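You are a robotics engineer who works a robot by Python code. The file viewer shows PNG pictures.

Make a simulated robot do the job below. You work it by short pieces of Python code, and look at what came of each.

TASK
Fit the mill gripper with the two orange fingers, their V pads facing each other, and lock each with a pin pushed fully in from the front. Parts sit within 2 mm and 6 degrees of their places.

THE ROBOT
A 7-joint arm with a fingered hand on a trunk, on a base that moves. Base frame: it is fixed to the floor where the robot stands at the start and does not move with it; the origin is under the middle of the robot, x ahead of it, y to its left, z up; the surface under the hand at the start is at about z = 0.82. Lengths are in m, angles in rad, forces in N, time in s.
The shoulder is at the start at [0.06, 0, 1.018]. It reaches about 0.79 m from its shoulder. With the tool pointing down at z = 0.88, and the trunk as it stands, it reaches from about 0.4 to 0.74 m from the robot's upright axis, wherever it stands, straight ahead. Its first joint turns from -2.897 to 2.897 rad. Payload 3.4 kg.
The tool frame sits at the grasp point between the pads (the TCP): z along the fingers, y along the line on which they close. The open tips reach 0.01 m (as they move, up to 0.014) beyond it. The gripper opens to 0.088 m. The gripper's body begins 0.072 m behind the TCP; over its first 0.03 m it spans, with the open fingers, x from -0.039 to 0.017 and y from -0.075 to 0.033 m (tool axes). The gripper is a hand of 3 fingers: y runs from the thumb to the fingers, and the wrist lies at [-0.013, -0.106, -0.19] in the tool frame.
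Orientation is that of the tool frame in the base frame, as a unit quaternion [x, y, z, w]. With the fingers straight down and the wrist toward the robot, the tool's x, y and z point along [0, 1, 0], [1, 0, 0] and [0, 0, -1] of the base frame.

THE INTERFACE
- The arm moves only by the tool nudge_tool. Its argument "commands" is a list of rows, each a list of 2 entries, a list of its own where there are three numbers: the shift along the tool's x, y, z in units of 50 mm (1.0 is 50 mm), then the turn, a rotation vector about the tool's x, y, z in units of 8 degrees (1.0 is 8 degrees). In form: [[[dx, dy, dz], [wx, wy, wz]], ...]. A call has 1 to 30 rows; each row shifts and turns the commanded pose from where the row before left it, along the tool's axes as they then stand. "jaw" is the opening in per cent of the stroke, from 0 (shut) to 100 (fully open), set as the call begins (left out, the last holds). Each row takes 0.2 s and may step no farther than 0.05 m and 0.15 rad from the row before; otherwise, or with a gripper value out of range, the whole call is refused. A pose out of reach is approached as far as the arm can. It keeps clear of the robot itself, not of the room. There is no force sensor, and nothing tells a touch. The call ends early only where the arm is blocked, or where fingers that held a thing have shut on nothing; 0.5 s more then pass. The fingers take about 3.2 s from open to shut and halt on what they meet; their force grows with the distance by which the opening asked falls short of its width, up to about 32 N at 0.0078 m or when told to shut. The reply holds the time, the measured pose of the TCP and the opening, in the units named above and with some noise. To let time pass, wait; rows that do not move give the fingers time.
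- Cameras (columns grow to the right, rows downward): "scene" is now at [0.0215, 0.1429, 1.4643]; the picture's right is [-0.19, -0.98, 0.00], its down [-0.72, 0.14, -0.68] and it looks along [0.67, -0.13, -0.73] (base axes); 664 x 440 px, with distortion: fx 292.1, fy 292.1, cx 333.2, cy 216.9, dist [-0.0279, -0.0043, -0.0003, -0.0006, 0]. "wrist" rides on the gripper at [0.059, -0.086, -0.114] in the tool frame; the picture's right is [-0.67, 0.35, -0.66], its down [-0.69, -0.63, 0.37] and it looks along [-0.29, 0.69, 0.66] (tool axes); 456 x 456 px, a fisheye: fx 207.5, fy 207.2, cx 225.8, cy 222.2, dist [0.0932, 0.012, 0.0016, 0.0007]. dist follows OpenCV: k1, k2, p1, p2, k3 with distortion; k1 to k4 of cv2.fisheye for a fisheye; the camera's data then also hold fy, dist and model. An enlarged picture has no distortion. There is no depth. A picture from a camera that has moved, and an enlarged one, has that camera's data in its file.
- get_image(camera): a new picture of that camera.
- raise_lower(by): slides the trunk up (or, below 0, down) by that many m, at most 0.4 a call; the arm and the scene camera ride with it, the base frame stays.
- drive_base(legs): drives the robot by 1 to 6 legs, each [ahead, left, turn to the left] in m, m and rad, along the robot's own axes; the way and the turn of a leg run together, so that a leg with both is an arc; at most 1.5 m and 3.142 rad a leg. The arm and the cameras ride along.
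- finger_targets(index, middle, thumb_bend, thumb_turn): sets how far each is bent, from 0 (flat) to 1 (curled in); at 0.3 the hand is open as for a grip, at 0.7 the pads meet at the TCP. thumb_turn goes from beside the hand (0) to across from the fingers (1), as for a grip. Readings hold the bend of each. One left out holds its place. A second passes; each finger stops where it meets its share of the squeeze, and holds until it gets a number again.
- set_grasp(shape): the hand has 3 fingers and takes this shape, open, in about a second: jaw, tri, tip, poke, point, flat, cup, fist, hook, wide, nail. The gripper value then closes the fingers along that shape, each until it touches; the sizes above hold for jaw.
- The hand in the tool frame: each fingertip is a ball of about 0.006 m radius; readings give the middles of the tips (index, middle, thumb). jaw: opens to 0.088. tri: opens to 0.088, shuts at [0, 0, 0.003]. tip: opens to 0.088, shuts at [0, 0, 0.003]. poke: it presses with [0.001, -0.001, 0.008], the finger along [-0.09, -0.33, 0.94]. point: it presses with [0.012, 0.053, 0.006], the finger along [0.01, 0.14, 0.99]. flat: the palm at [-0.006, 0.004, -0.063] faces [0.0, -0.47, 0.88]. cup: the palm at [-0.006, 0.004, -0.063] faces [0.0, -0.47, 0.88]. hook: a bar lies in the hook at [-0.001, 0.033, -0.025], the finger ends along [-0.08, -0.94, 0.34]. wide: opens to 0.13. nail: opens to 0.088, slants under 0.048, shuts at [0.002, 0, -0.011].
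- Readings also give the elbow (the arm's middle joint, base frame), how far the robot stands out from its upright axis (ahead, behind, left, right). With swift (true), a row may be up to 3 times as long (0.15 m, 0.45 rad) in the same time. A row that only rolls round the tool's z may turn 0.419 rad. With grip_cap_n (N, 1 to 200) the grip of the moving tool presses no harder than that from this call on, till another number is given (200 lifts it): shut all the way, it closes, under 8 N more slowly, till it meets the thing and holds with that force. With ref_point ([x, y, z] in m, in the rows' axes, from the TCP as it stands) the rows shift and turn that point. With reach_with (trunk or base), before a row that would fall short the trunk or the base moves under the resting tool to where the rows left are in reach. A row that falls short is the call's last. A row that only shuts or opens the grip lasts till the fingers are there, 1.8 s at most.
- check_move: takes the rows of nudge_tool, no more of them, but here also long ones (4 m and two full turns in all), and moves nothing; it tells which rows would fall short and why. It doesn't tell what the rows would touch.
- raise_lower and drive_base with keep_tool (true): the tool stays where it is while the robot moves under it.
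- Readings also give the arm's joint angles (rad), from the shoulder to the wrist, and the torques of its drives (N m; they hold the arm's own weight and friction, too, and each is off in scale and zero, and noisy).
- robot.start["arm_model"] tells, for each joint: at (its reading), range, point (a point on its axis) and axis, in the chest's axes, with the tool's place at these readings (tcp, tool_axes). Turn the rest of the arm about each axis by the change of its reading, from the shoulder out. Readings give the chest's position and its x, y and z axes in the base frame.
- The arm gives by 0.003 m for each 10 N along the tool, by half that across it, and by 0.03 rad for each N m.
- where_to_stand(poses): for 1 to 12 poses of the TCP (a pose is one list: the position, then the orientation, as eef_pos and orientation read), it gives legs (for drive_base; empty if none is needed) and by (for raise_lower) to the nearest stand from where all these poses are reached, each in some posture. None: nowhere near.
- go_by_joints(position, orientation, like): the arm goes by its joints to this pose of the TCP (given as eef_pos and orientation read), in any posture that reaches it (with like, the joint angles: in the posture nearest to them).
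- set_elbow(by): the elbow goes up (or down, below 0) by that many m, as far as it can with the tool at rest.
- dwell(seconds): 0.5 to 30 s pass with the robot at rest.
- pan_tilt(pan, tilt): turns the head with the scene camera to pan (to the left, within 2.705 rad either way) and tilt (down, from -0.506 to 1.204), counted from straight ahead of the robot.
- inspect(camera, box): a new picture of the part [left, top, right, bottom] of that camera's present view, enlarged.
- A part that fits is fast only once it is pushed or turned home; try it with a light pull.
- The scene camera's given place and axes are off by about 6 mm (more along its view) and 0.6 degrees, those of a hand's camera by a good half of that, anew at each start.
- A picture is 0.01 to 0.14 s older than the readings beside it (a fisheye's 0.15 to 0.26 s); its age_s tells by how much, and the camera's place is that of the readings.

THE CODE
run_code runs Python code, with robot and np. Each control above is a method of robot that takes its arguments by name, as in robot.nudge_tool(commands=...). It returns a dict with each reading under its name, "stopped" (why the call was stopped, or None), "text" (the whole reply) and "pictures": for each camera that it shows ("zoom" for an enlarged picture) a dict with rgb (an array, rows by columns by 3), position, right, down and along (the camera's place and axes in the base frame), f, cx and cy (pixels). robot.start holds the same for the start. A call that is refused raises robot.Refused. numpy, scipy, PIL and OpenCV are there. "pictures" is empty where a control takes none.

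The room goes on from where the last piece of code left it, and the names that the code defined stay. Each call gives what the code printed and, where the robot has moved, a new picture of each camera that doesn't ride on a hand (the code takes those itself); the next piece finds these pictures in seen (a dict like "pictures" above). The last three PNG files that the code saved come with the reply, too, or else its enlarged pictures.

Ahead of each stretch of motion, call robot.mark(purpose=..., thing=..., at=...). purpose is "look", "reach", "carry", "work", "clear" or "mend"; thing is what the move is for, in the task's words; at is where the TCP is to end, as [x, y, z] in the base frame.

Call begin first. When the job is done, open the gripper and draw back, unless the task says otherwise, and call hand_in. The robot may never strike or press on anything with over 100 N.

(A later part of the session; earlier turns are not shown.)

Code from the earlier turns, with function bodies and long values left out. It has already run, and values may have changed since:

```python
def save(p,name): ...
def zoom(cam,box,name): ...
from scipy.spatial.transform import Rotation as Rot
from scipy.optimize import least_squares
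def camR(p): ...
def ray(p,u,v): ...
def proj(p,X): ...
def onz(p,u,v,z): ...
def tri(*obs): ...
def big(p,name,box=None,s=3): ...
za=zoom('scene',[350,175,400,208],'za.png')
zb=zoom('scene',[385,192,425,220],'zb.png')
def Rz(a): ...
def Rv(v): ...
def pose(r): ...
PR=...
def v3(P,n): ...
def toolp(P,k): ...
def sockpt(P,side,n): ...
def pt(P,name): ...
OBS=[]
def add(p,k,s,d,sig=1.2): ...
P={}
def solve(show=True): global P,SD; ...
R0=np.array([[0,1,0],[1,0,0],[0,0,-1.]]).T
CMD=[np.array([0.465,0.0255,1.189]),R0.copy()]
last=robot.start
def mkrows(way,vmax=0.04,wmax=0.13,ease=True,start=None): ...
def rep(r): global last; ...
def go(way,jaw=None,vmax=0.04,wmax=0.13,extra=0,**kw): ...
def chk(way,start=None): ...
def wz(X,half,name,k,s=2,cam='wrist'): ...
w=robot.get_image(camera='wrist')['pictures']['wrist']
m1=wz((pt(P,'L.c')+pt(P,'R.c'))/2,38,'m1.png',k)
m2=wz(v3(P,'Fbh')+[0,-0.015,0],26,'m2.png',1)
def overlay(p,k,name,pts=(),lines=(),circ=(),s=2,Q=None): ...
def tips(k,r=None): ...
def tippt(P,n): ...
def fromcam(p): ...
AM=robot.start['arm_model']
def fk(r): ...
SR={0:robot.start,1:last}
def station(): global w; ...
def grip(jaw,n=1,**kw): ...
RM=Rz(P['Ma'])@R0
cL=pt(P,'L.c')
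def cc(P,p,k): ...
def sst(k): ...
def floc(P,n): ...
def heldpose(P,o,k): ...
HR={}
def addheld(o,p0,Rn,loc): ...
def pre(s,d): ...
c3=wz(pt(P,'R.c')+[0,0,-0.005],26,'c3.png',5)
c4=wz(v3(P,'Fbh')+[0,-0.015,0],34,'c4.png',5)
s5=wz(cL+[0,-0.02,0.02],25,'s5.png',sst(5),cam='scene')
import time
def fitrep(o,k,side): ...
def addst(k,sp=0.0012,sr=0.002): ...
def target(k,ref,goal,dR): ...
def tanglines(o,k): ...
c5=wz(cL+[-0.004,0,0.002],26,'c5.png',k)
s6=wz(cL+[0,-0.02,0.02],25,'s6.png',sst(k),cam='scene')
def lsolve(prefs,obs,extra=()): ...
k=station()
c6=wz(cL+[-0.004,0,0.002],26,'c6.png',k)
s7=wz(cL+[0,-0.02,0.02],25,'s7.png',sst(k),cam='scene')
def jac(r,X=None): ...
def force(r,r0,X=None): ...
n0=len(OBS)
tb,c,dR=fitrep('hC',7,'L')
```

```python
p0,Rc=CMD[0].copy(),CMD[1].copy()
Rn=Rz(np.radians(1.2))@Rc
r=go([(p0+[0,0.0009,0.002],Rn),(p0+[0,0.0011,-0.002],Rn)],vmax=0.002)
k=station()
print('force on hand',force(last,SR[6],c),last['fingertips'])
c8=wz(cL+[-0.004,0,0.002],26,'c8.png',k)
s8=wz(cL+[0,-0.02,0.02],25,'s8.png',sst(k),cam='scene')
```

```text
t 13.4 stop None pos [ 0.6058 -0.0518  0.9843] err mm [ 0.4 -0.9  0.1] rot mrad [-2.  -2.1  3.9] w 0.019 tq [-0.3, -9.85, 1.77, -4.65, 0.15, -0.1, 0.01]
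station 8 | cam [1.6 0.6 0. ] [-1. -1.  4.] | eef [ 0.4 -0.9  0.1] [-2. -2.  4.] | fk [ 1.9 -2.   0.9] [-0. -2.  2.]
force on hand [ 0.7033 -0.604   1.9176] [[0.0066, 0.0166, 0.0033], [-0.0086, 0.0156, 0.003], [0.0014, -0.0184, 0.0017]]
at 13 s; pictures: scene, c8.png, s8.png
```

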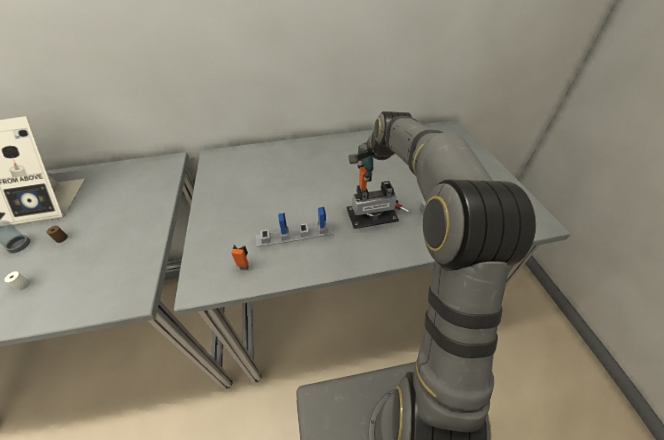

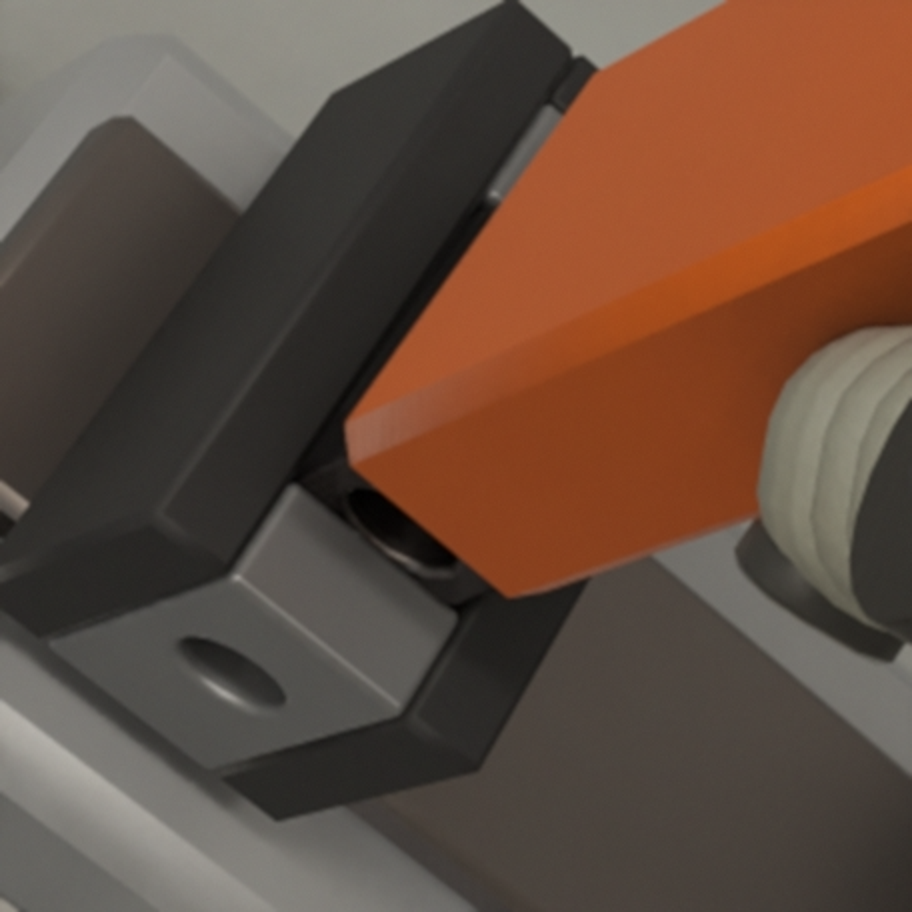

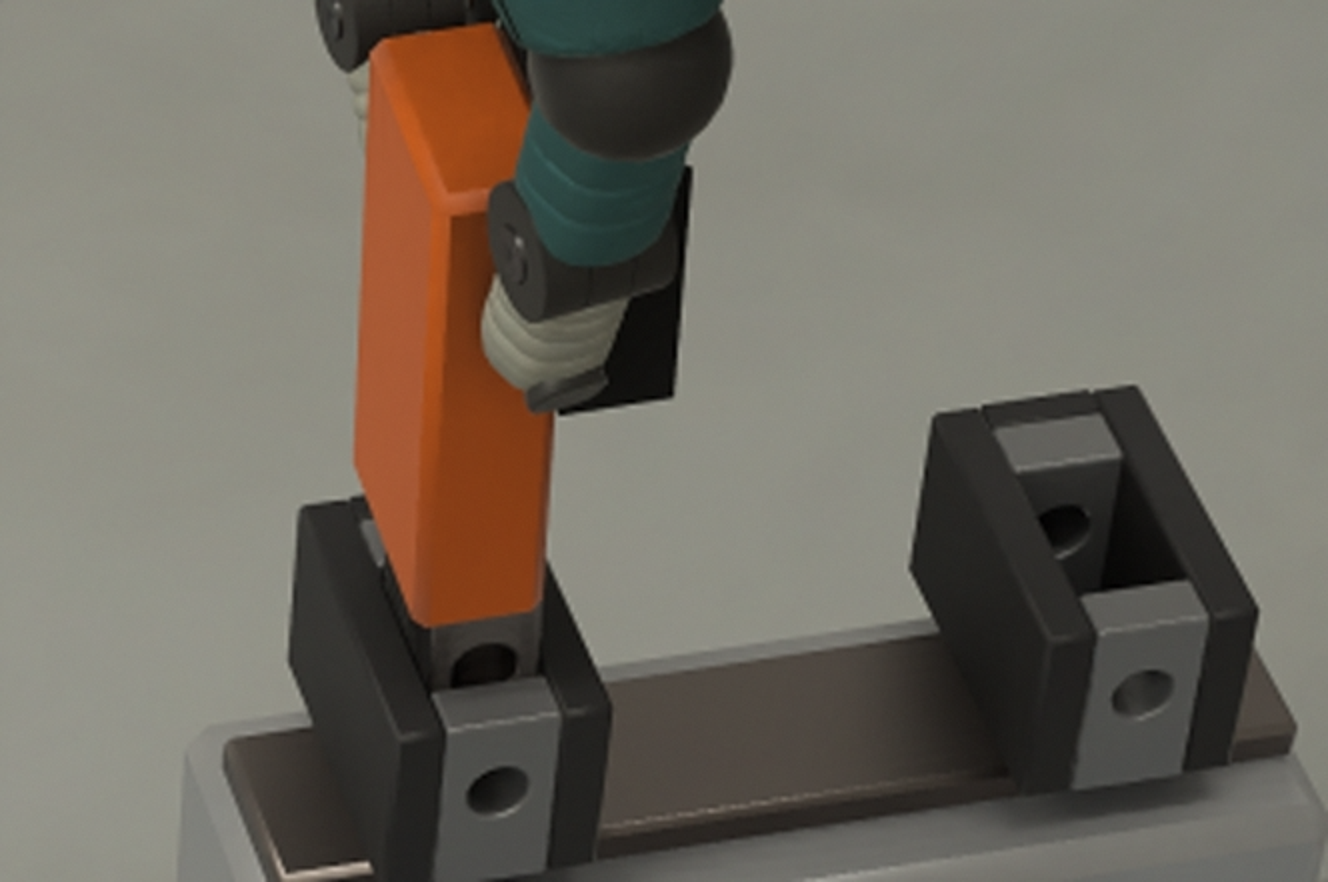

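```python
r=go([(CMD[0]+[0.0005,0.0002,-0.0148],CMD[1])],vmax=0.005)
k=station()
print('force on hand',force(last,SR[6],c),last['fingertips'])
c9=wz(cL+[-0.004,0,0.002],30,'c9.png',k)
s9=wz(cL+[0,-0.02,0.02],25,'s9.png',sst(k),cam='scene')
```

```text
t 14.4 stop None pos [ 0.6067 -0.0526  0.9737] err mm [ 0.8 -1.9  4.3] rot mrad [-0.6 -3.6  1.1] w 0.019 tq [-0.98, -7.03, 2.0, -2.52, 0.17, 0.65, 0.01]
station 9 | cam [2.6 0.9 4.9] [-1. -6.  4.] | eef [ 0.8 -1.9  4.3] [-1. -4.  1.] | fk [ 1.9 -2.6  4.4] [-2. -6.  2.]
force on hand [ 1.5879 -1.6463  6.6602] [[0.0066, 0.0166, 0.0033], [-0.0075, 0.0174, 0.0029], [0.0016, -0.0176, 0.0013]]
at 14 s; pictures: scene, c9.png, s9.png
```

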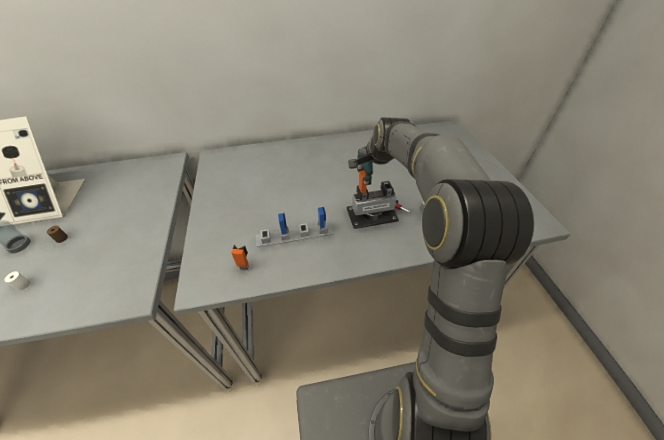

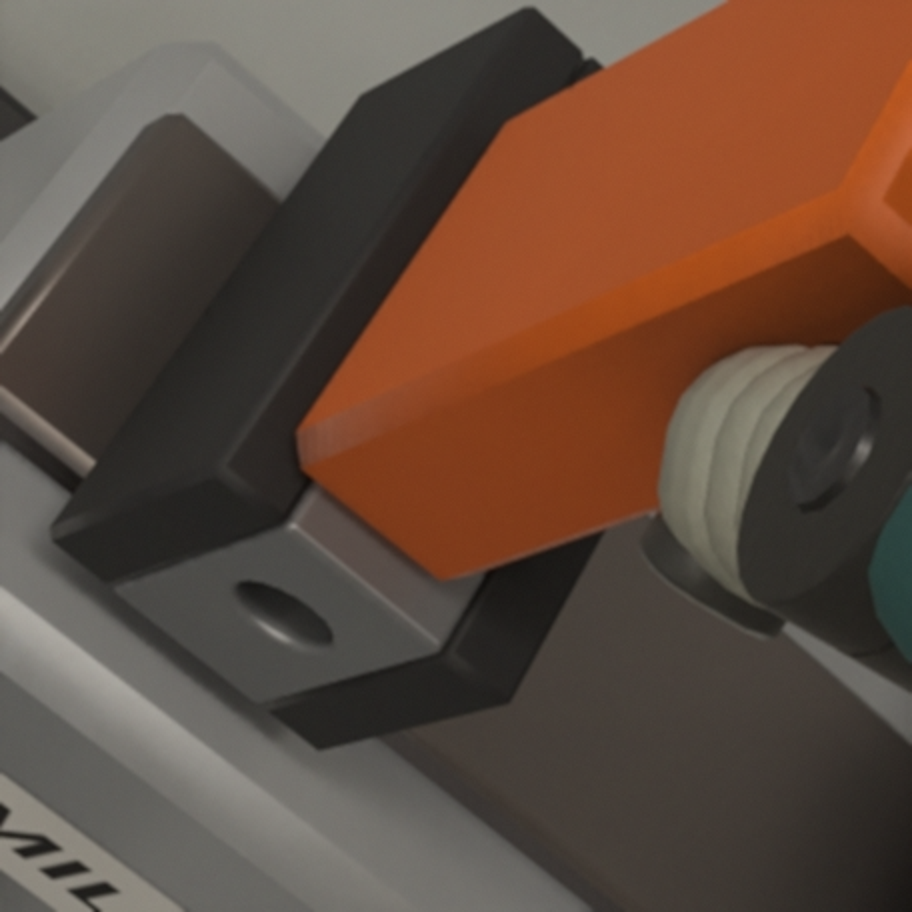

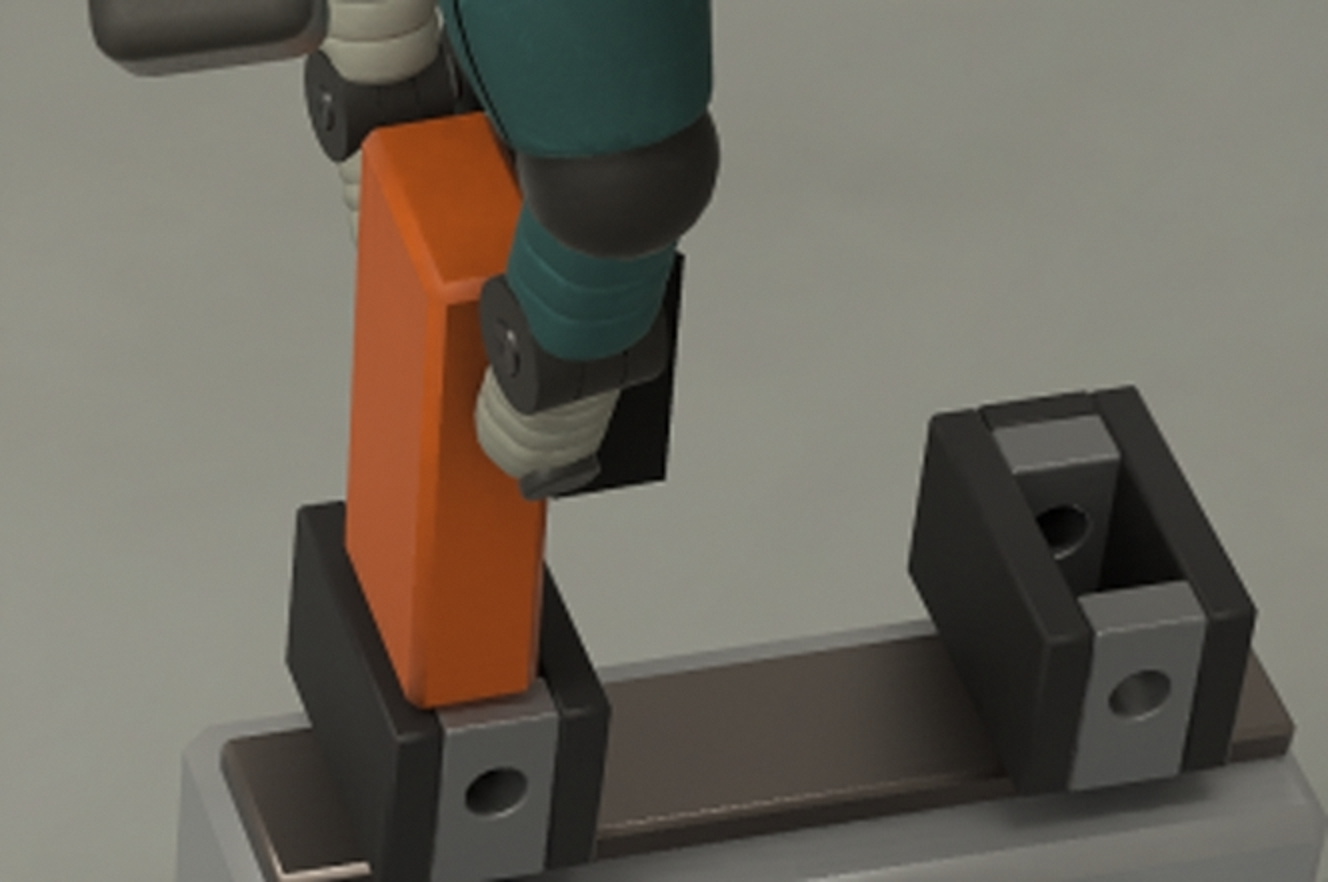

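```python
def hit(p,k,U,V,X0,n,s=2):
    o,d=ray(cc(P,p,k),(U+.5)/s-.5,(V+.5)/s-.5); return o+d*((X0-o)@n)/(d@n)
for p,kk,o,k_,uv in ((s5,'s5_','hB',5,(476,471)),(s6,'s6_','hB',6,(503,584)),(s7,'s7_','hC',7,(487,637))):
    t,R=heldpose(P,o,k_); X=hit(p,kk,*uv,t+R@floc(P,'tbr'),R[:,1]); print(R.T@(X-t))
n0=len(OBS)
addheld('hD',v3(P,'hBhp'),Rv(v3(P,'hBhr'))@HR['hB'],lambda P,m:floc(P,m))
add(c9,9,2,pre('L.',{'hole':(283,614),'ftl':(286,523),'ftr':(442,649),'fbl':(113,586),'fbr':(262,708)}))
add(c9,9,2,pre('hD.9_',{'obr1':(296,431),'obr2':(301,471),'obl1':(503,125),'ofr2':(444,581),'otr2':(848,236)}))
add(s9,'s9_',2,{'L.hole':(496,793),'R.hole':(1140,694),'L.ftl':(443,730),'L.ftr':(557,714),'L.fir':(543,677),'R.ftl':(1094,632),'R.ftr':(1206,617),'R.fir':(1187,581),'R.bor':(1098,415),'R.bol':(992,430),'R.bir':(1119,457)})
add(s9,'s9_',2,pre('hD.9_',{'rtb':(664,479),'obl1':(345,548),'obr2':(423,708),'obr1':(407,698),'rt':(685,256),'otr2':(447,304),'ofr2':(528,693)}))
lsolve(['k9','s9_','hDh'],OBS[n0:])
tb,c,dR=fitrep('hD',9,'L'); print(P['fh'],P['bb'],P['hz'],heldpose(P,'hD',9)[0]-c)
```

```text
[ 0.0002 -0.0098 -0.068 ]
[-0.0001 -0.0098 -0.0681]
[-0.0003 -0.0098 -0.0681]
rms 0.89 [(9, 'L.fbr', array([ 0.1, -2.6]))]
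k9p0=-0.0017(0.3) k9r0=-0.0012(1.8) k9p1=-0.0009(0.2) k9r1=-0.0003(1.9) k9p2=-0.0020(0.6) k9r2=-0.0001(1.9) s9_r0=-0.0000(0.6) s9_r1=0.0001(0.3) s9_r2=0.0001(0.6) hDhp0=0.0041(0.3) hDhr0=-0.0170(3.0) hDhp1=-0.0000(0.5) hDhr1=-0.0355(2.7) hDhp2=-0.0129(0.7) hDhr2=0.0202(5.4)
tang - socket mm [ -0.27  -0.3  -16.49] turn needed deg [ 2.0192  1.179  -0.0177]
0.07534151330227515 0.05679261920295444 0.00954873688394417 [-0.0018  0.0024  0.0588]
at 14 s; pictures: none, as the robot has not moved
```

```python
RA=Rz(P['Aa']-np.pi/2)@R0
gA=np.array([P['Ax'],P['Ay'],P['zt']+P['fh']])+Rz(P['Aa'])@[0.0035,0,-0.012]
print(gA,RA)
p0=CMD[0].copy()
def yawR(deg): return Rz(np.radians(deg))@R0
wayA=[(p0+[0,0,0.045],RM),(p0+[-0.015,0.05,0.065],yawR(-12)),(gA+[0.015,-0.04,0.11],yawR(-95)),(gA+[0,0,0.05],RA)]
chk(wayA+[(gA,RA)])
def ik(t,R,q0,chest=np.array([0.0004,0.0004,1.0189])):
    rg=np.array(AM['range'])
    def f(q):
        a,B=fk({'joint angles':q,'chest position':chest,'chest axes':np.eye(3)})
        return np.r_[(a-t)*100,Rot.from_matrix(B@R.T).as_rotvec()*30,(q-q0)*0.03]
    s=least_squares(f,np.clip(q0,rg[:,0]+.01,rg[:,1]-.01),bounds=(rg[:,0],rg[:,1])); return s.x,np.abs(s.fun[:6]).max()
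q=np.array(last['joint angles'])
for t,R in wayA+[(gA,RA)]:
    q,e=ik(t,R,q); print(q,round(e,3))
```

```text
[0.4868 0.2931 0.8851] [[ 0.9589 -0.2839  0.    ]
 [-0.2839 -0.9589  0.    ]
 [ 0.      0.     -1.    ]]
would fall short: row 4, 5 (row 4: joint 6 at its end (1 is at the shoulder); short by 0.004 m and 0.017 rad; no clear posture reaches the last pose from here; it does with the base 0.1 m ahead and 0.0 to the left; it does with the tool turned by [0.506, -0.157, 0.0] rad about the base axes; with reach_with the robot looks for a place from which the rows are in reach)
fingertips at the last pose, as now bent (base frame): [[0.489, 0.275, 0.882], [0.474, 0.279, 0.882], [0.493, 0.308, 0.883]]
[ 0.3336  0.4158  0.2458  1.4035  0.0035  0.6939 -0.1705] 0.0
[ 0.0873  0.316   0.1361  1.4693 -0.2752  0.7429  0.3819] 0.0
[-0.8483  1.0744 -0.6447  0.4677 -0.0008  2.0071  2.066 ] 0.84
[-0.8444  1.1634 -0.4565  0.4581  0.0001  2.0071  2.4039] 1.534
[-0.8061  1.3056 -0.4128  0.3345  0.0006  2.0071  2.4447] 1.199
at 14 s; pictures: scene
```

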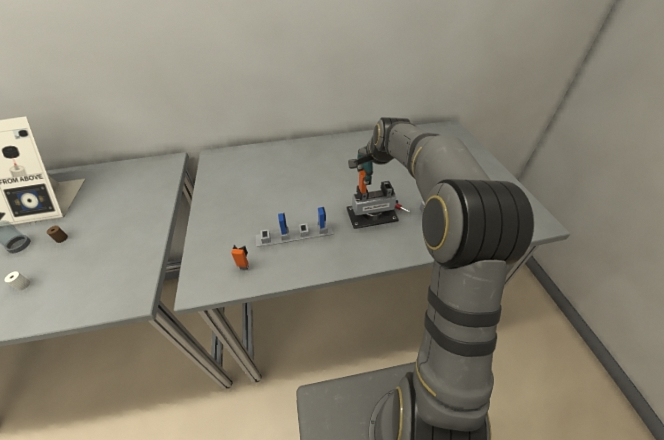

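```python
rng=np.random.default_rng(0)
def ikbest(t,R,n=10,q0=None):
    rg=np.array(AM['range']); out=[]
    for i in range(n):
        qs=np.array([0,0.4,0,1.5,0,0.7,0.])+rng.normal(size=7)*[.4,.2,.4,.3,1.2,.7,1.5]*(i>0) if q0 is None else q0
        q,e=ik(t,R,qs)
        if e<0.05: out.append((round(float(np.minimum(q-rg[:,0],rg[:,1]-q).min()),2),np.round(q,2).tolist()))
        if q0 is not None: break
    return sorted(out,reverse=True)[:2]
for lean in (15,20,25,30,35):
    Rl=RA@Rv([0,np.radians(lean),0]); print('A lean',lean,Rl[:,2],ikbest(gA,Rl,4))
    chk([wayA[0],wayA[1],(gA+[0,0,0.06],Rl),(gA,Rl)])
cs=cc(P,zb,'s')
h1=onz(cs,482/2,456/2,0.828); t1=onz(cs,797/2,603/2,0.828); t1b=onz(cs,797/2,603/2,0.823)
print('pin1',h1,t1,t1b, tri((cs,799/2,605/2),(cc(P,m2,1),75/2,151/2),(cc(P,c4,5),38/2,106/2)))
print('body FR top',tri((cc(P,za,'s'),1236/2,597/2),(cc(P,c3,5),350/2,872/2),(cc(P,m1,1),416/2,708/2)))
print('body FR bot',tri((cs,345/2,535/2),(cc(P,m1,1),172/2,668/2)))
for x in (0.60,0.61,0.62): print('fitting',hit(zb,'s',470,308,np.array([x,0,0]),np.array([1.,0,0])))
```

```text
A lean 15 [ 0.2482 -0.0735 -0.9659] [(0.07, [-0.88, 1.31, -0.39, 0.35, -0.17, 1.93, 2.61]), (0.07, [-0.94, 1.35, -0.76, 0.35, 0.17, 1.93, 2.55])]
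every row is in reach
fingertips at the last pose, as now bent (base frame): [[0.489, 0.275, 0.884], [0.475, 0.278, 0.88], [0.494, 0.308, 0.883]]
A lean 20 [ 0.3279 -0.0971 -0.9397] [(0.21, [-0.97, 1.22, -0.47, 0.58, -0.16, 1.8, 2.67]), (0.21, [-1.05, 1.27, -0.8, 0.58, 0.13, 1.8, 2.59])]
every row is in reach
fingertips at the last pose, as now bent (base frame): [[0.489, 0.275, 0.884], [0.476, 0.278, 0.879], [0.494, 0.308, 0.883]]
A lean 25 [ 0.4052 -0.12   -0.9063] [(0.27, [-1.04, 1.18, -0.53, 0.7, -0.17, 1.72, 2.74]), (0.18, [-0.76, 1.14, 0.25, 0.7, 2.33, -1.82, -0.21])]
every row is in reach
fingertips at the last pose, as now bent (base frame): [[0.49, 0.275, 0.885], [0.476, 0.278, 0.879], [0.494, 0.308, 0.884]]
A lean 30 [ 0.4794 -0.1419 -0.866 ] [(0.24, [-1.15, 1.19, -0.7, 0.79, -0.08, 1.65, 2.76]), (0.22, [-0.77, 1.11, 0.25, 0.79, 2.28, -1.79, -0.12])]
every row is in reach
fingertips at the last pose, as now bent (base frame): [[0.489, 0.275, 0.886], [0.477, 0.278, 0.878], [0.494, 0.308, 0.884]]
A lean 35 [ 0.55   -0.1628 -0.8192] [(0.11, [-0.61, 1.17, 0.69, 0.86, 1.87, -1.9, 0.05]), (0.09, [-0.58, 1.19, 0.76, 0.86, 1.81, -1.92, 0.06])]
every row is in reach
fingertips at the last pose, as now bent (base frame): [[0.489, 0.275, 0.886], [0.477, 0.278, 0.877], [0.494, 0.308, 0.884]]
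pin1 [ 0.6188 -0.1726  0.828 ] [ 0.5914 -0.1979  0.828 ] [ 0.5958 -0.2006  0.823 ] (array([ 0.5916, -0.198 ,  0.8267]), [0.0007, 0.0001, 0.0006])
body FR top (array([ 0.5907, -0.1446,  0.8955]), [0.0011, 0.0001, 0.001])
body FR bot (array([ 0.5886, -0.1431,  0.8515]), [0.0001, 0.0001])
fitting [ 0.6    -0.1574  0.8704]
fitting [ 0.61   -0.1626  0.8601]
fitting [ 0.62   -0.1679  0.8498]
at 14 s; pictures: scene
```

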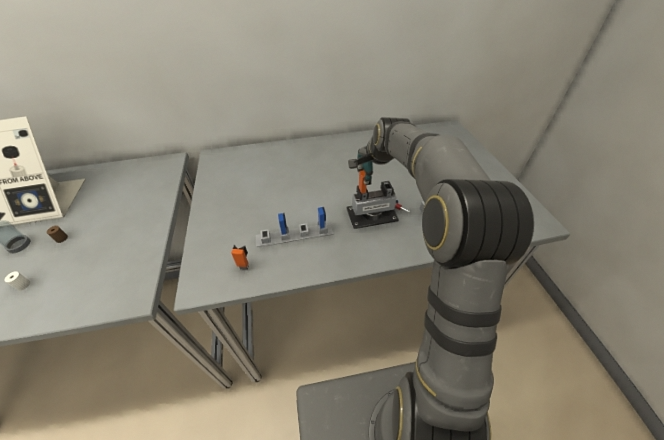

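```python
robot.mark(purpose='clear',thing='orange finger in the left socket',at=(CMD[0]+[0,0,0.05]).tolist())
r=go([(CMD[0]+[0.0005,-0.001,0.003],CMD[1])],jaw=58,extra=3)
RAl=RA@Rv([0,np.radians(20),0])
gA=np.array([P['Ax'],P['Ay'],P['zt']+P['fh']])+Rz(P['Aa'])@[0.003,0,-0.012]
def slerp(A,B,u): return A@Rv(Rot.from_matrix(A.T@B).as_rotvec()*u)
if r['gripper_width']>0.034:
    robot.mark(purpose='reach',thing='orange finger on the table',at=gA.tolist())
    p0,Rc=CMD[0].copy(),CMD[1].copy()
    wayA=[(p0+[0,0,0.04],Rc),(p0+[-0.015,0.05,0.058],slerp(Rc,RAl,0.12)),(gA+[0.01,-0.04,0.10],slerp(Rc,RAl,0.9)),(gA+[-0.008,0.002,0.045],RAl)]
    chk(wayA)
    r=go(wayA,wmax=0.14)
k=station(); big(w,'w.png',s=2); print(last['joint angles'])
a1=wz(pt(P,'A.vc')+[0,0,-0.025],45,'a1.png',k)
s10=wz(cL+[0,-0.02,0.02],25,'s10.png',sst(k),cam='scene')
```

```text
t 15.8 stop None pos [ 0.6063 -0.0532  0.9726] err mm [-0.1 -1.5  0.2] rot mrad [0.8 0.7 1. ] w 0.0502 tq [-0.09, -10.85, 1.71, -5.43, 0.07, -0.42, -0.04]
every row is in reach
fingertips at the last pose, as now bent (base frame): [[0.476, 0.263, 0.928], [0.462, 0.266, 0.923], [0.488, 0.325, 0.927]]
t 19.7 stop None pos [0.4811 0.2973 0.9284] err mm [ 2.8  2.1 -1.7] rot mrad [ 0.1 -2.5 -3.6] w 0.0507 tq [0.3, -14.18, 0.55, -4.8, -0.35, 0.35, -0.09]
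station 10 | cam [ 4.2  0.8 -1.2] [-2. -2. -3.] | eef [ 2.8  2.1 -1.7] [ 0. -3. -4.] | fk [ 3.   2.4 -2.2] [-0. -2. -3.]
[-0.843, 1.166, -0.014, 0.471, -0.564, 1.955, 2.721]
at 20 s; pictures: scene, w.png, a1.png, s10.png
```

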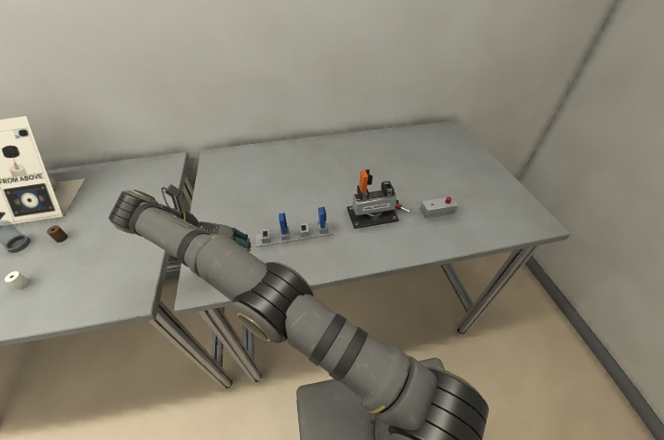

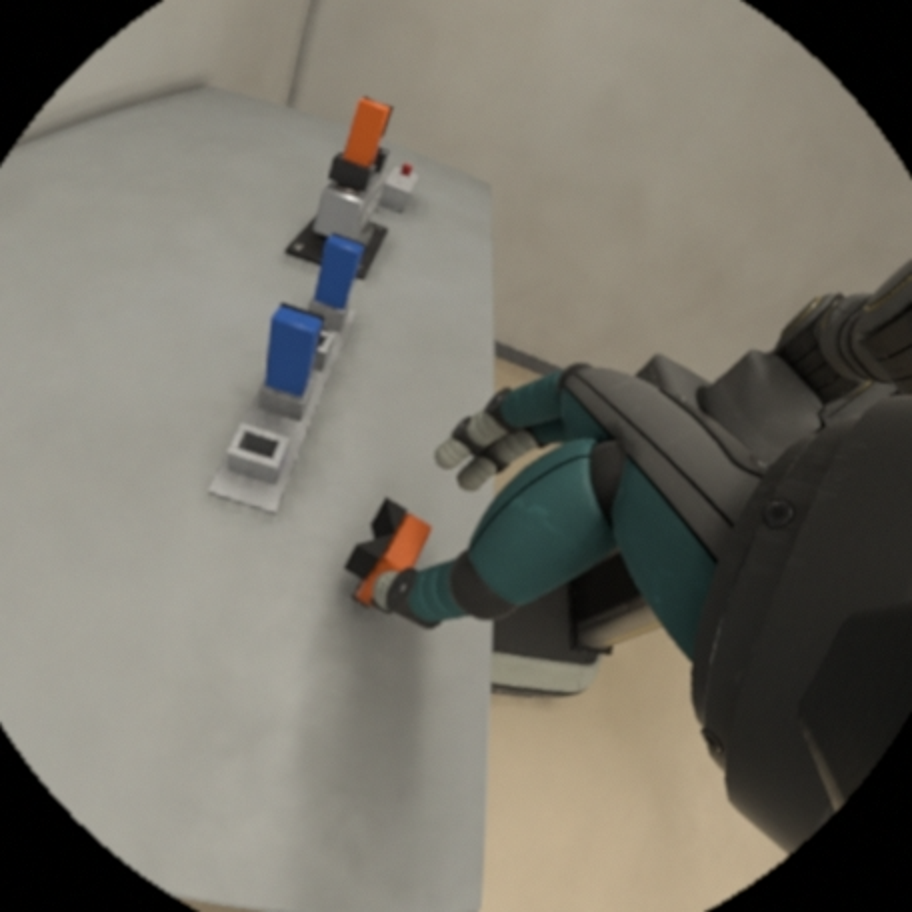

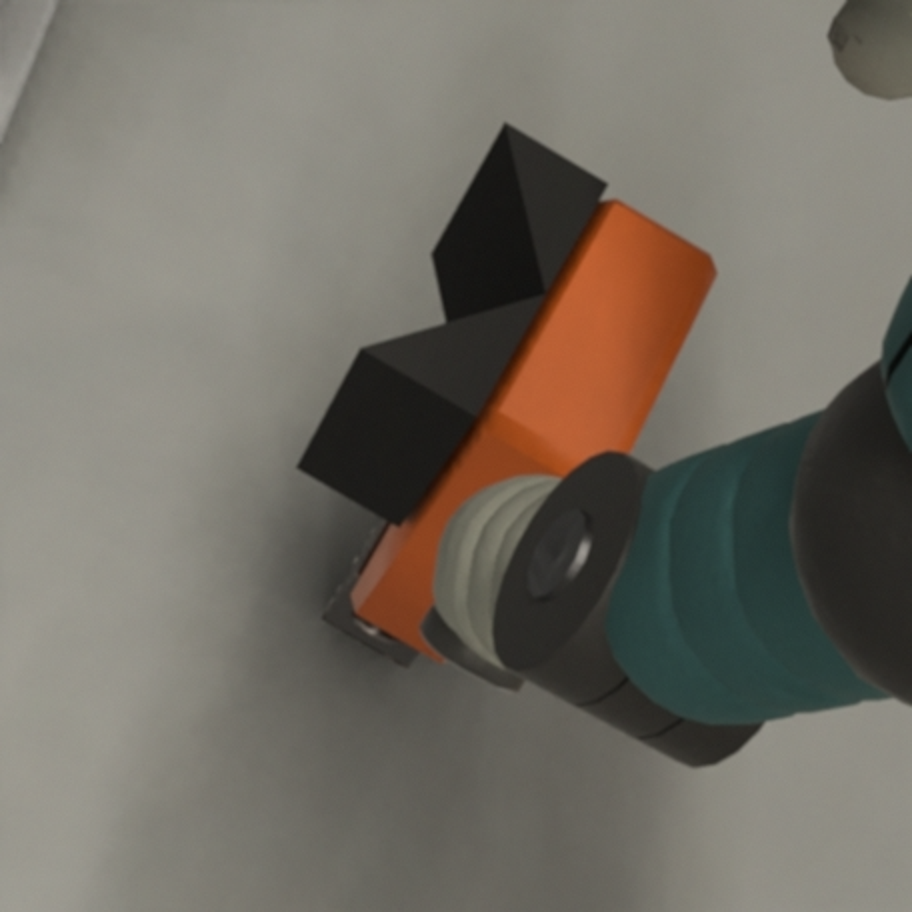

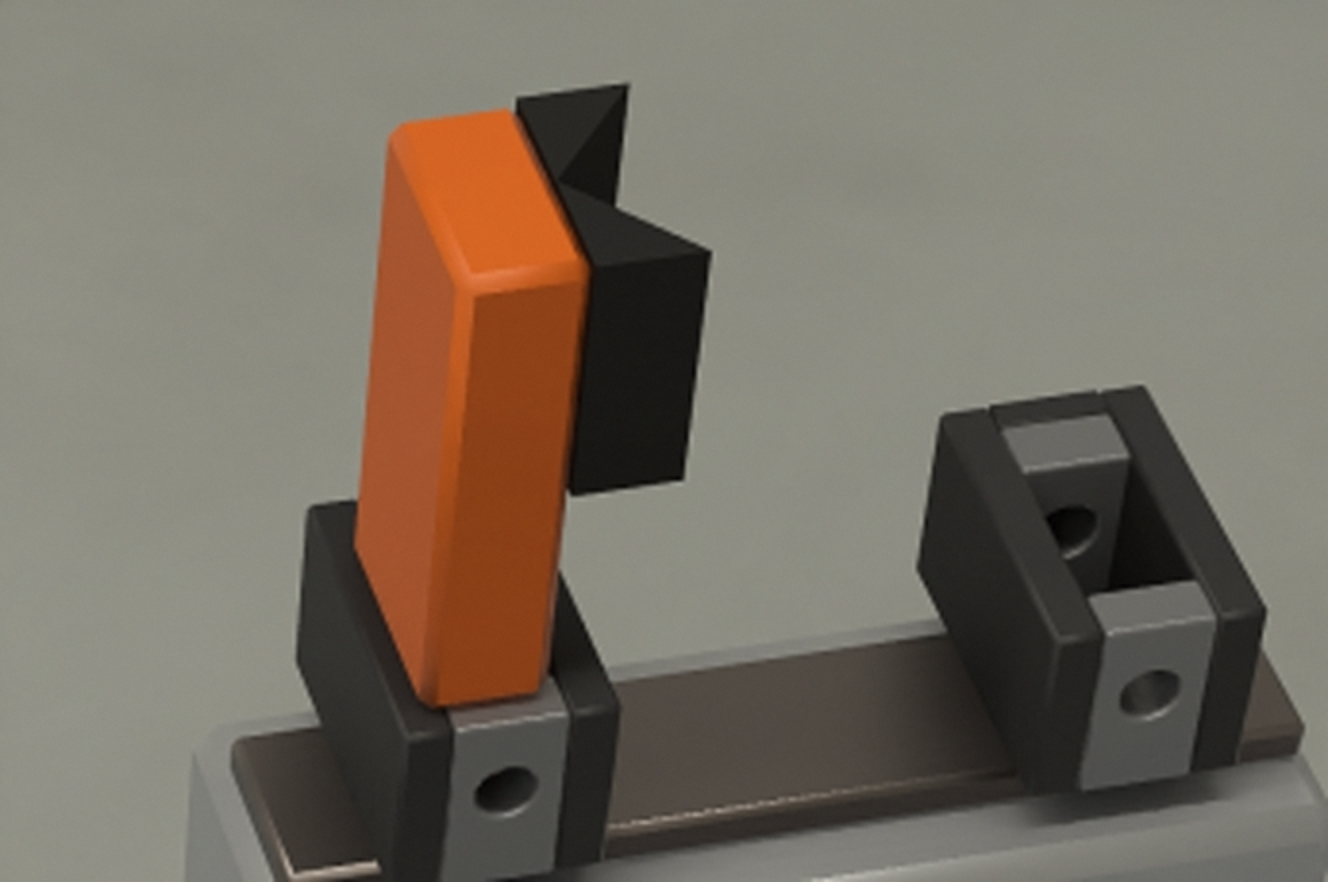

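```python
add(a1,10,2,pre('A.',{'lt':(361,348),'ltb':(297,467),'li':(476,415),'lib':(400,525),'rt':(505,122),'rtb':(432,256),'ri':(608,184),'vc':(543,293),'tfl':(322,617),'tbl':(409,667)}))
e3=wz([0.57,0.236,0.84],28,'e3.png',10)
m5=wz(cL+[0,0,0.0],34,'m5.png',10)
s11=wz(v3(P,'Fp2')+[0,0.025,-0.015],25,'s11.png','s10_',cam='scene')
```

```text
at 20 s; pictures: e3.png, m5.png, s11.png
```

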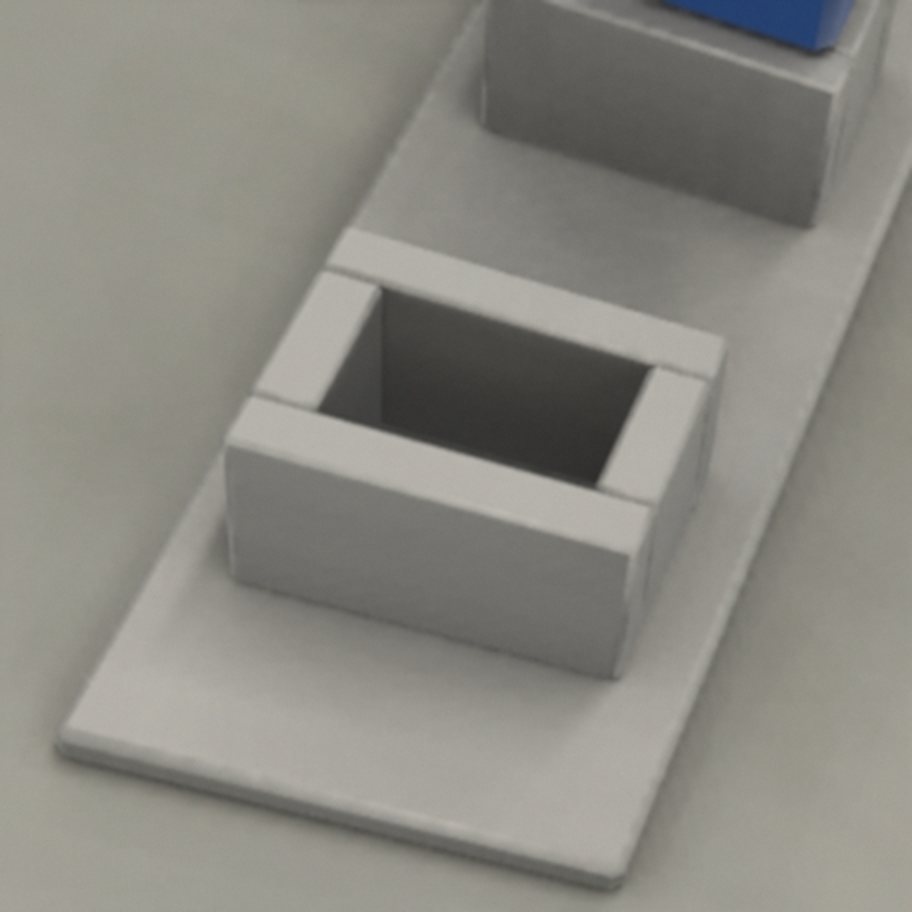

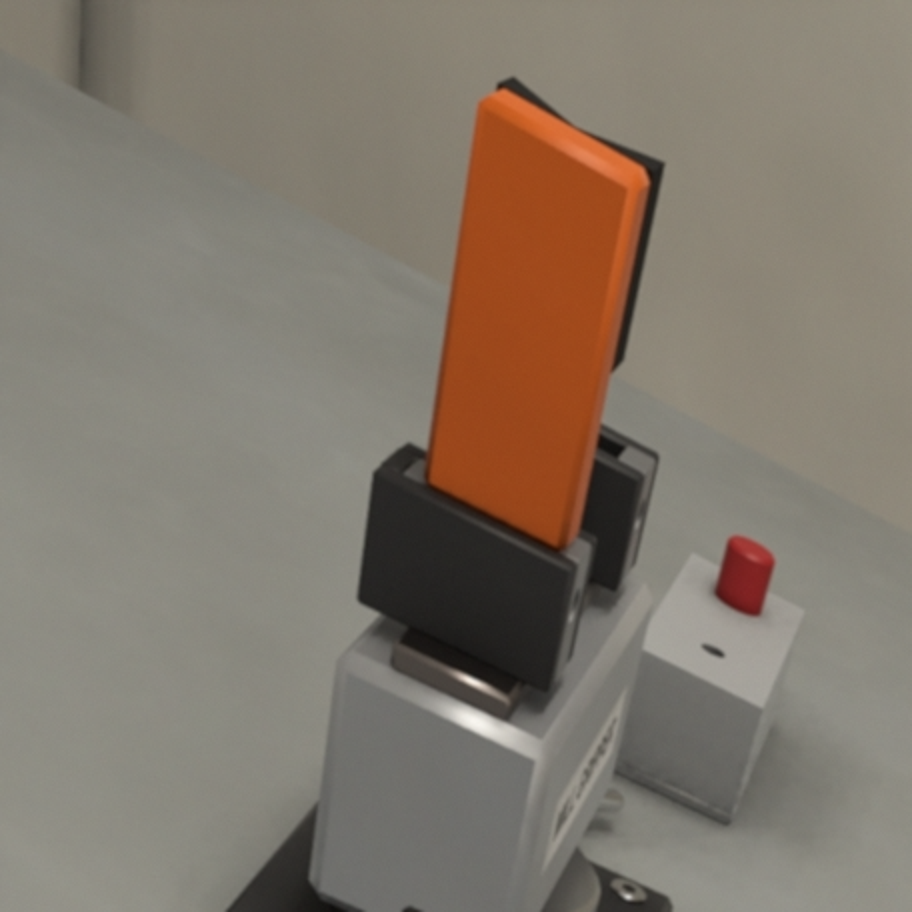

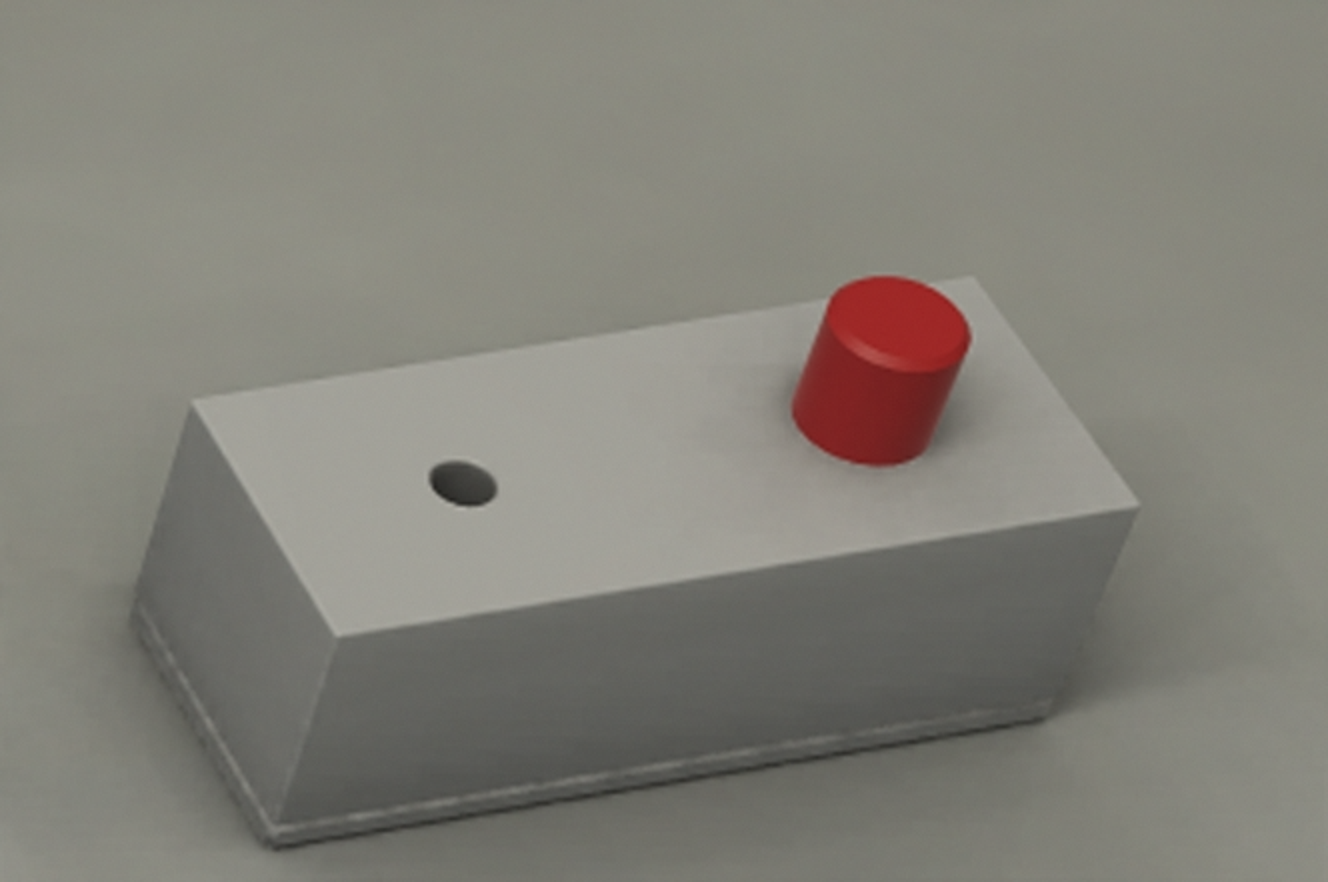

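```python
add(e3,10,2,{'F.e1':(633,556),'F.e2':(726,339),'F.e3':(348,229),'F.e4':(223,440)},sig=2)
add(m5,10,2,{'F.bh':(713,650),'F.bc':(762,709),'F.be':(804,612),'F.p2':(751,549)})
add(s11,'s10_',2,{'F.bh':(463,483),'F.bc':(336,638),'F.bd':(191,402),'F.be':(1139,505),'F.p2':(899,318)})
add(s10,'s10_',2,{'L.hole':(506,790),'R.hole':(1150,694),'L.ftl':(454,728),'L.ftr':(569,712),'R.ftl':(1104,631),'R.ftr':(1216,615),'R.fir':(1197,580),'R.bor':(1108,414),'R.bol':(1002,430),'R.bir':(1129,457)})
OBS[:]=[o for o in OBS if o[1] not in (7,9,'s7_','s9_')]
for n in list(PR):
    if n.startswith(('k3','k4','k7','k8','k9','s7_','s8_','s9_','hC','hD')): del PR[n]
addst(5)
t_=time.time(); solve(); print(time.time()-t_)
gA=np.array([P['Ax'],P['Ay'],P['zt']+P['fh']])+Rz(P['Aa'])@[0.003,0,-0.012]
t,R=toolp(P,10); print(t,gA,t-CMD[0])
RAl=Rz(P['Aa']-np.pi/2)@R0@Rv([0,np.radians(21),0])
tg=target(10,t,gA,RAl@R.T); chk([tg])
```

```text
rms 0.7387882063148314 [('s', 'A.tfr', array([-1.2, -2.6])), (5, 'L.ftl', array([-3.1, -0. ])), (5, 'L.bil', array([ 0.8, -3.4])), (5, 'R.bir', array([ 0.9, -2.5])), ('s5_', 'hB.5_tfr', array([-1.9,  1.7]))]
zt=0.8229(1.4) Mx=0.5925(1.0) My=-0.0850(1.0) Mz=0.9277(1.2) Ma=0.0265(2.9) sep=0.0717(0.3) sw=0.0124(0.1) sl=0.0210(0.1) st=0.0065(0.1) sh=0.0220(0.1) hz=0.0096(0.1) Ax=0.4844(0.9) Ay=0.2930(1.0) Aa=-0.2860(4.7) Bx=0.5737(0.8) By=0.1267(0.7) Ba=-1.5428(4.2) Bz=0.9030(1.2) fw=0.0278(0.1) pv=0.0119(0.1) ph=0.0298(0.2) fh=0.0750(0.3) tw=0.0197(0.1) tt=0.0118(0.1) to=0.0051(0.1) sp0=0.0051(2.1) sr0=0.0023(1.5) wp0=0.0017(0.6) wr0=0.0040(1.5) sp1=0.0005(2.0) sr1=-0.0048(2.2) wp1=0.0007(0.7) wr1=-0.0018(1.3) sp2=-0.0022(2.0) sr2=0.0054(2.8) wp2=-0.0025(0.8) wr2=0.0012(2.6) k0p0=-0.0001(0.8) k0r0=-0.0007(1.2) k0p1=-0.0009(0.7) k0r1=0.0017(1.7) k0p2=-0.0014(0.9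) k0r2=-0.0007(1.1) FsFL0=0.5747(1.0) FsFL1=-0.0277(1.0) FsFL2=0.8300(1.5) FsBL0=0.6400(1.1) FsBL1=-0.0254(1.1) FsBL2=0.8308(1.6) Fbh0=0.5845(1.3) Fbh1=-0.2600(1.6) Fbh2=0.8553(1.4) Fbc0=0.5643(1.3) Fbc1=-0.2361(1.5) Fbc2=0.8549(1.4) k1p0=0.0000(0.6) k1r0=0.0008(1.1) k1p1=0.0011(0.6) k1r1=-0.0005(1.5) k1p2=-0.0010(0.7) k1r2=-0.0002(1.1) Fbd0=0.6034(1.3) Fbd1=-0.2346(1.5) Fbd2=0.8552(1.4) Fbe0=0.5670(1.5) Fbe1=-0.3352(1.8) Fbe2=0.8550(1.4) Fp20=0.5862(1.5) Fp21=-0.3100(1.7) Fp22=0.8709(1.4) k2p0=0.0004(0.7) k2r0=0.0010(1.3) k2p1=-0.0015(0.6) k2r1=-0.0001(1.7) k2p2=0.0021(0.7) k2r2=-0.0012(1.3) Fe10=0.5547(0.8) Fe11=0.2458(0.9) Fe12=0.8443(1.4) Fe20=0.5554(0.8) Fe21=0.2229(0.9) Fe22=0.8450(1.4) Fe30=0.5864(0.9) Fe31=0.2238(0.9) Fe32=0.8449(1.4) Fe40=0.5859(0.9) Fe41=0.2468(0.9) Fe42=0.8451(1.4) k5p0=0.0009(0.7) k5r0=0.0008(1.3) k5p1=-0.0001(0.7) k5r1=-0.0004(1.7) k5p2=0.0011(0.7) k5r2=-0.0026(1.3) bo=0.0089(0.1) bt=0.0001(0.2) bb=0.0565(0.3) ch=0.0015(0.1) hBhp0=0.0033(0.5) hBhr0=0.0127(3.3) hBhp1=-0.0000(0.8) hBhr1=0.0159(2.9) hBhp2=-0.0133(0.9) hBhr2=-0.0189(4.0) s5_r0=-0.0004(0.7) s5_r1=0.0004(0.3) s5_r2=0.0009(0.6) k6p0=-0.0009(0.7) k6r0=-0.0025(1.9) k6p1=-0.0001(0.7) k6r1=-0.0003(1.8) k6p2=-0.0005(0.7) k6r2=0.0004(1.8) s6_r0=0.0001(0.6) s6_r1=-0.0000(0.3) s6_r2=-0.0000(0.6) k10p0=-0.0005(1.0) k10r0=-0.0002(1.5) k10p1=0.0011(1.0) k10r1=0.0003(1.7) k10p2=-0.0001(0.8) k10r2=0.0059(1.3) s10_r0=-0.0000(0.5) s10_r1=0.0002(0.3) s10_r2=0.0003(0.5)
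10.484562397003174
[0.482  0.2971 0.9288] [0.4873 0.2922 0.8859] [ 0.0038  0.0019 -0.0014]
every row is in reach
fingertips at the last pose, as now bent (base frame): [[0.481, 0.258, 0.885], [0.468, 0.261, 0.88], [0.494, 0.321, 0.884]]
at 20 s; pictures: scene
```

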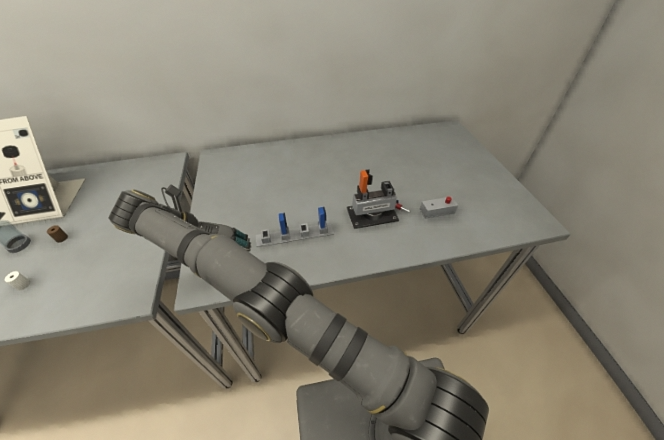

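```python
r=go([(tg[0]+[0.001,0.0007,-0.0005],tg[1])],vmax=0.018,jaw=50)
k=station(); print(last['joint angles'])
T=tips(k)
a2=wz(pt(P,'A.vc')+[0,0,-0.018],55,'a2.png',k)
```

```text
t 20.9 stop None pos [0.4852 0.2919 0.8871] err mm [0.7 0.9 0.4] rot mrad [-0.8  4.7 -3. ] w 0.0433 tq [-0.13, -14.38, 0.69, -4.48, -0.39, 0.24, -0.03]
station 11 | cam [ 1.  -1.1 -0.2] [-2.  3. -1.] | eef [0.7 0.9 0.4] [-1.  5. -3.] | fk [ 0.4  0.5 -1.1] [-1.  2. -3.]
[-0.836, 1.148, -0.016, 0.642, -0.548, 1.817, 2.803]
at 21 s; pictures: scene, a2.png
```

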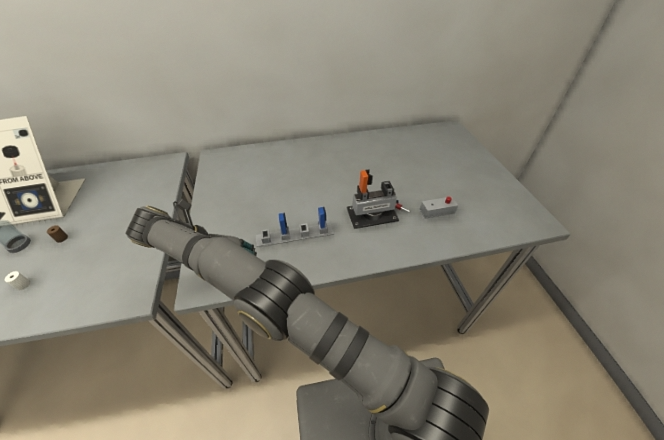

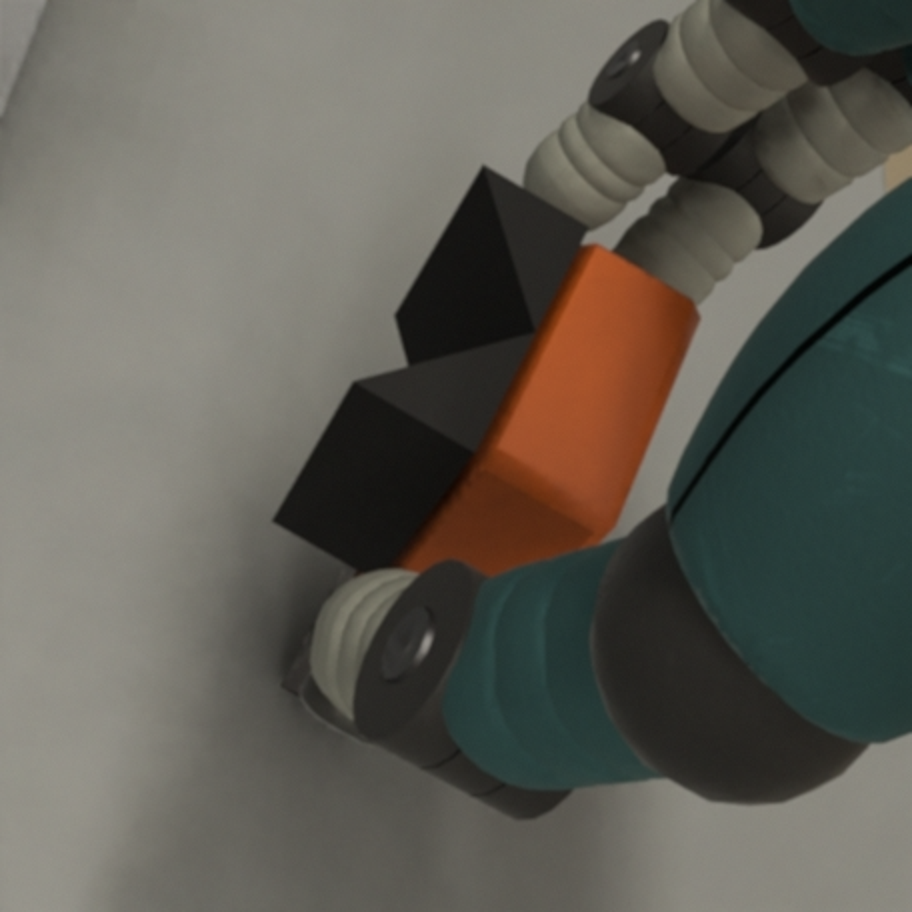

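```python
n0=len(OBS)
add(a2,11,2,pre('A.',{'lt':(354,381),'ltb':(273,520),'li':(474,450),'rt':(484,164),'rtb':(394,317),'ri':(588,229),'vc':(534,332),'tfl':(280,684)}))
lsolve(['k11'],OBS[n0:])
t,R=toolp(P,11); RAf=Rz(P['Aa']); oA=np.array([P['Ax'],P['Ay'],P['zt']+P['fh']])
print('tcp in finger frame',RAf.T@(t-oA))
for l in ([0.006,0.0165,0.003],[-0.0085,0.0165,0.003],[0.0005,-0.017,0.002]): print(RAf.T@(t+R@np.array(l)-oA))
```

```text
rms 0.52 []
k11p0=0.0001(0.2) k11r0=0.0004(1.8) k11p1=0.0020(0.4) k11r1=0.0010(1.9) k11p2=0.0011(0.6) k11r2=0.0001(1.9)
tcp in finger frame [ 0.0016 -0.0007 -0.0103]
[ 0.0082 -0.0173 -0.011 ]
[-0.0054 -0.0172 -0.0161]
[ 0.0028  0.0162 -0.012 ]
at 21 s; pictures: none, as the robot has not moved
```

```python
r=go([(CMD[0]+RAf@[0.0009,0.0007,-0.001],CMD[1])],jaw=0,extra=5)
print(r['fingertips'])
k=station()
a3=wz(pt(P,'A.vc')+[0,0,-0.018],55,'a3.png',k)
```

```text
t 22.5 stop None pos [0.4857 0.2917 0.8844] err mm [ 0.1  0.3 -1.3] rot mrad [-0.8  5.  -2.8] w 0.0186 tq [0.0, -15.16, 0.4, -4.84, -0.52, 0.37, -0.04]
[[0.0045, 0.0151, 0.003], [-0.0097, 0.0159, 0.0033], [0.0001, -0.0181, 0.0018]]
station 12 | cam [ 0.7 -1.4 -0.7] [ 0.  5. -1.] | eef [ 0.1  0.3 -1.3] [-1.  5. -3.] | fk [ 0.7 -0.2 -1.8] [-1.  6. -2.]
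at 23 s; pictures: scene, a3.png
```

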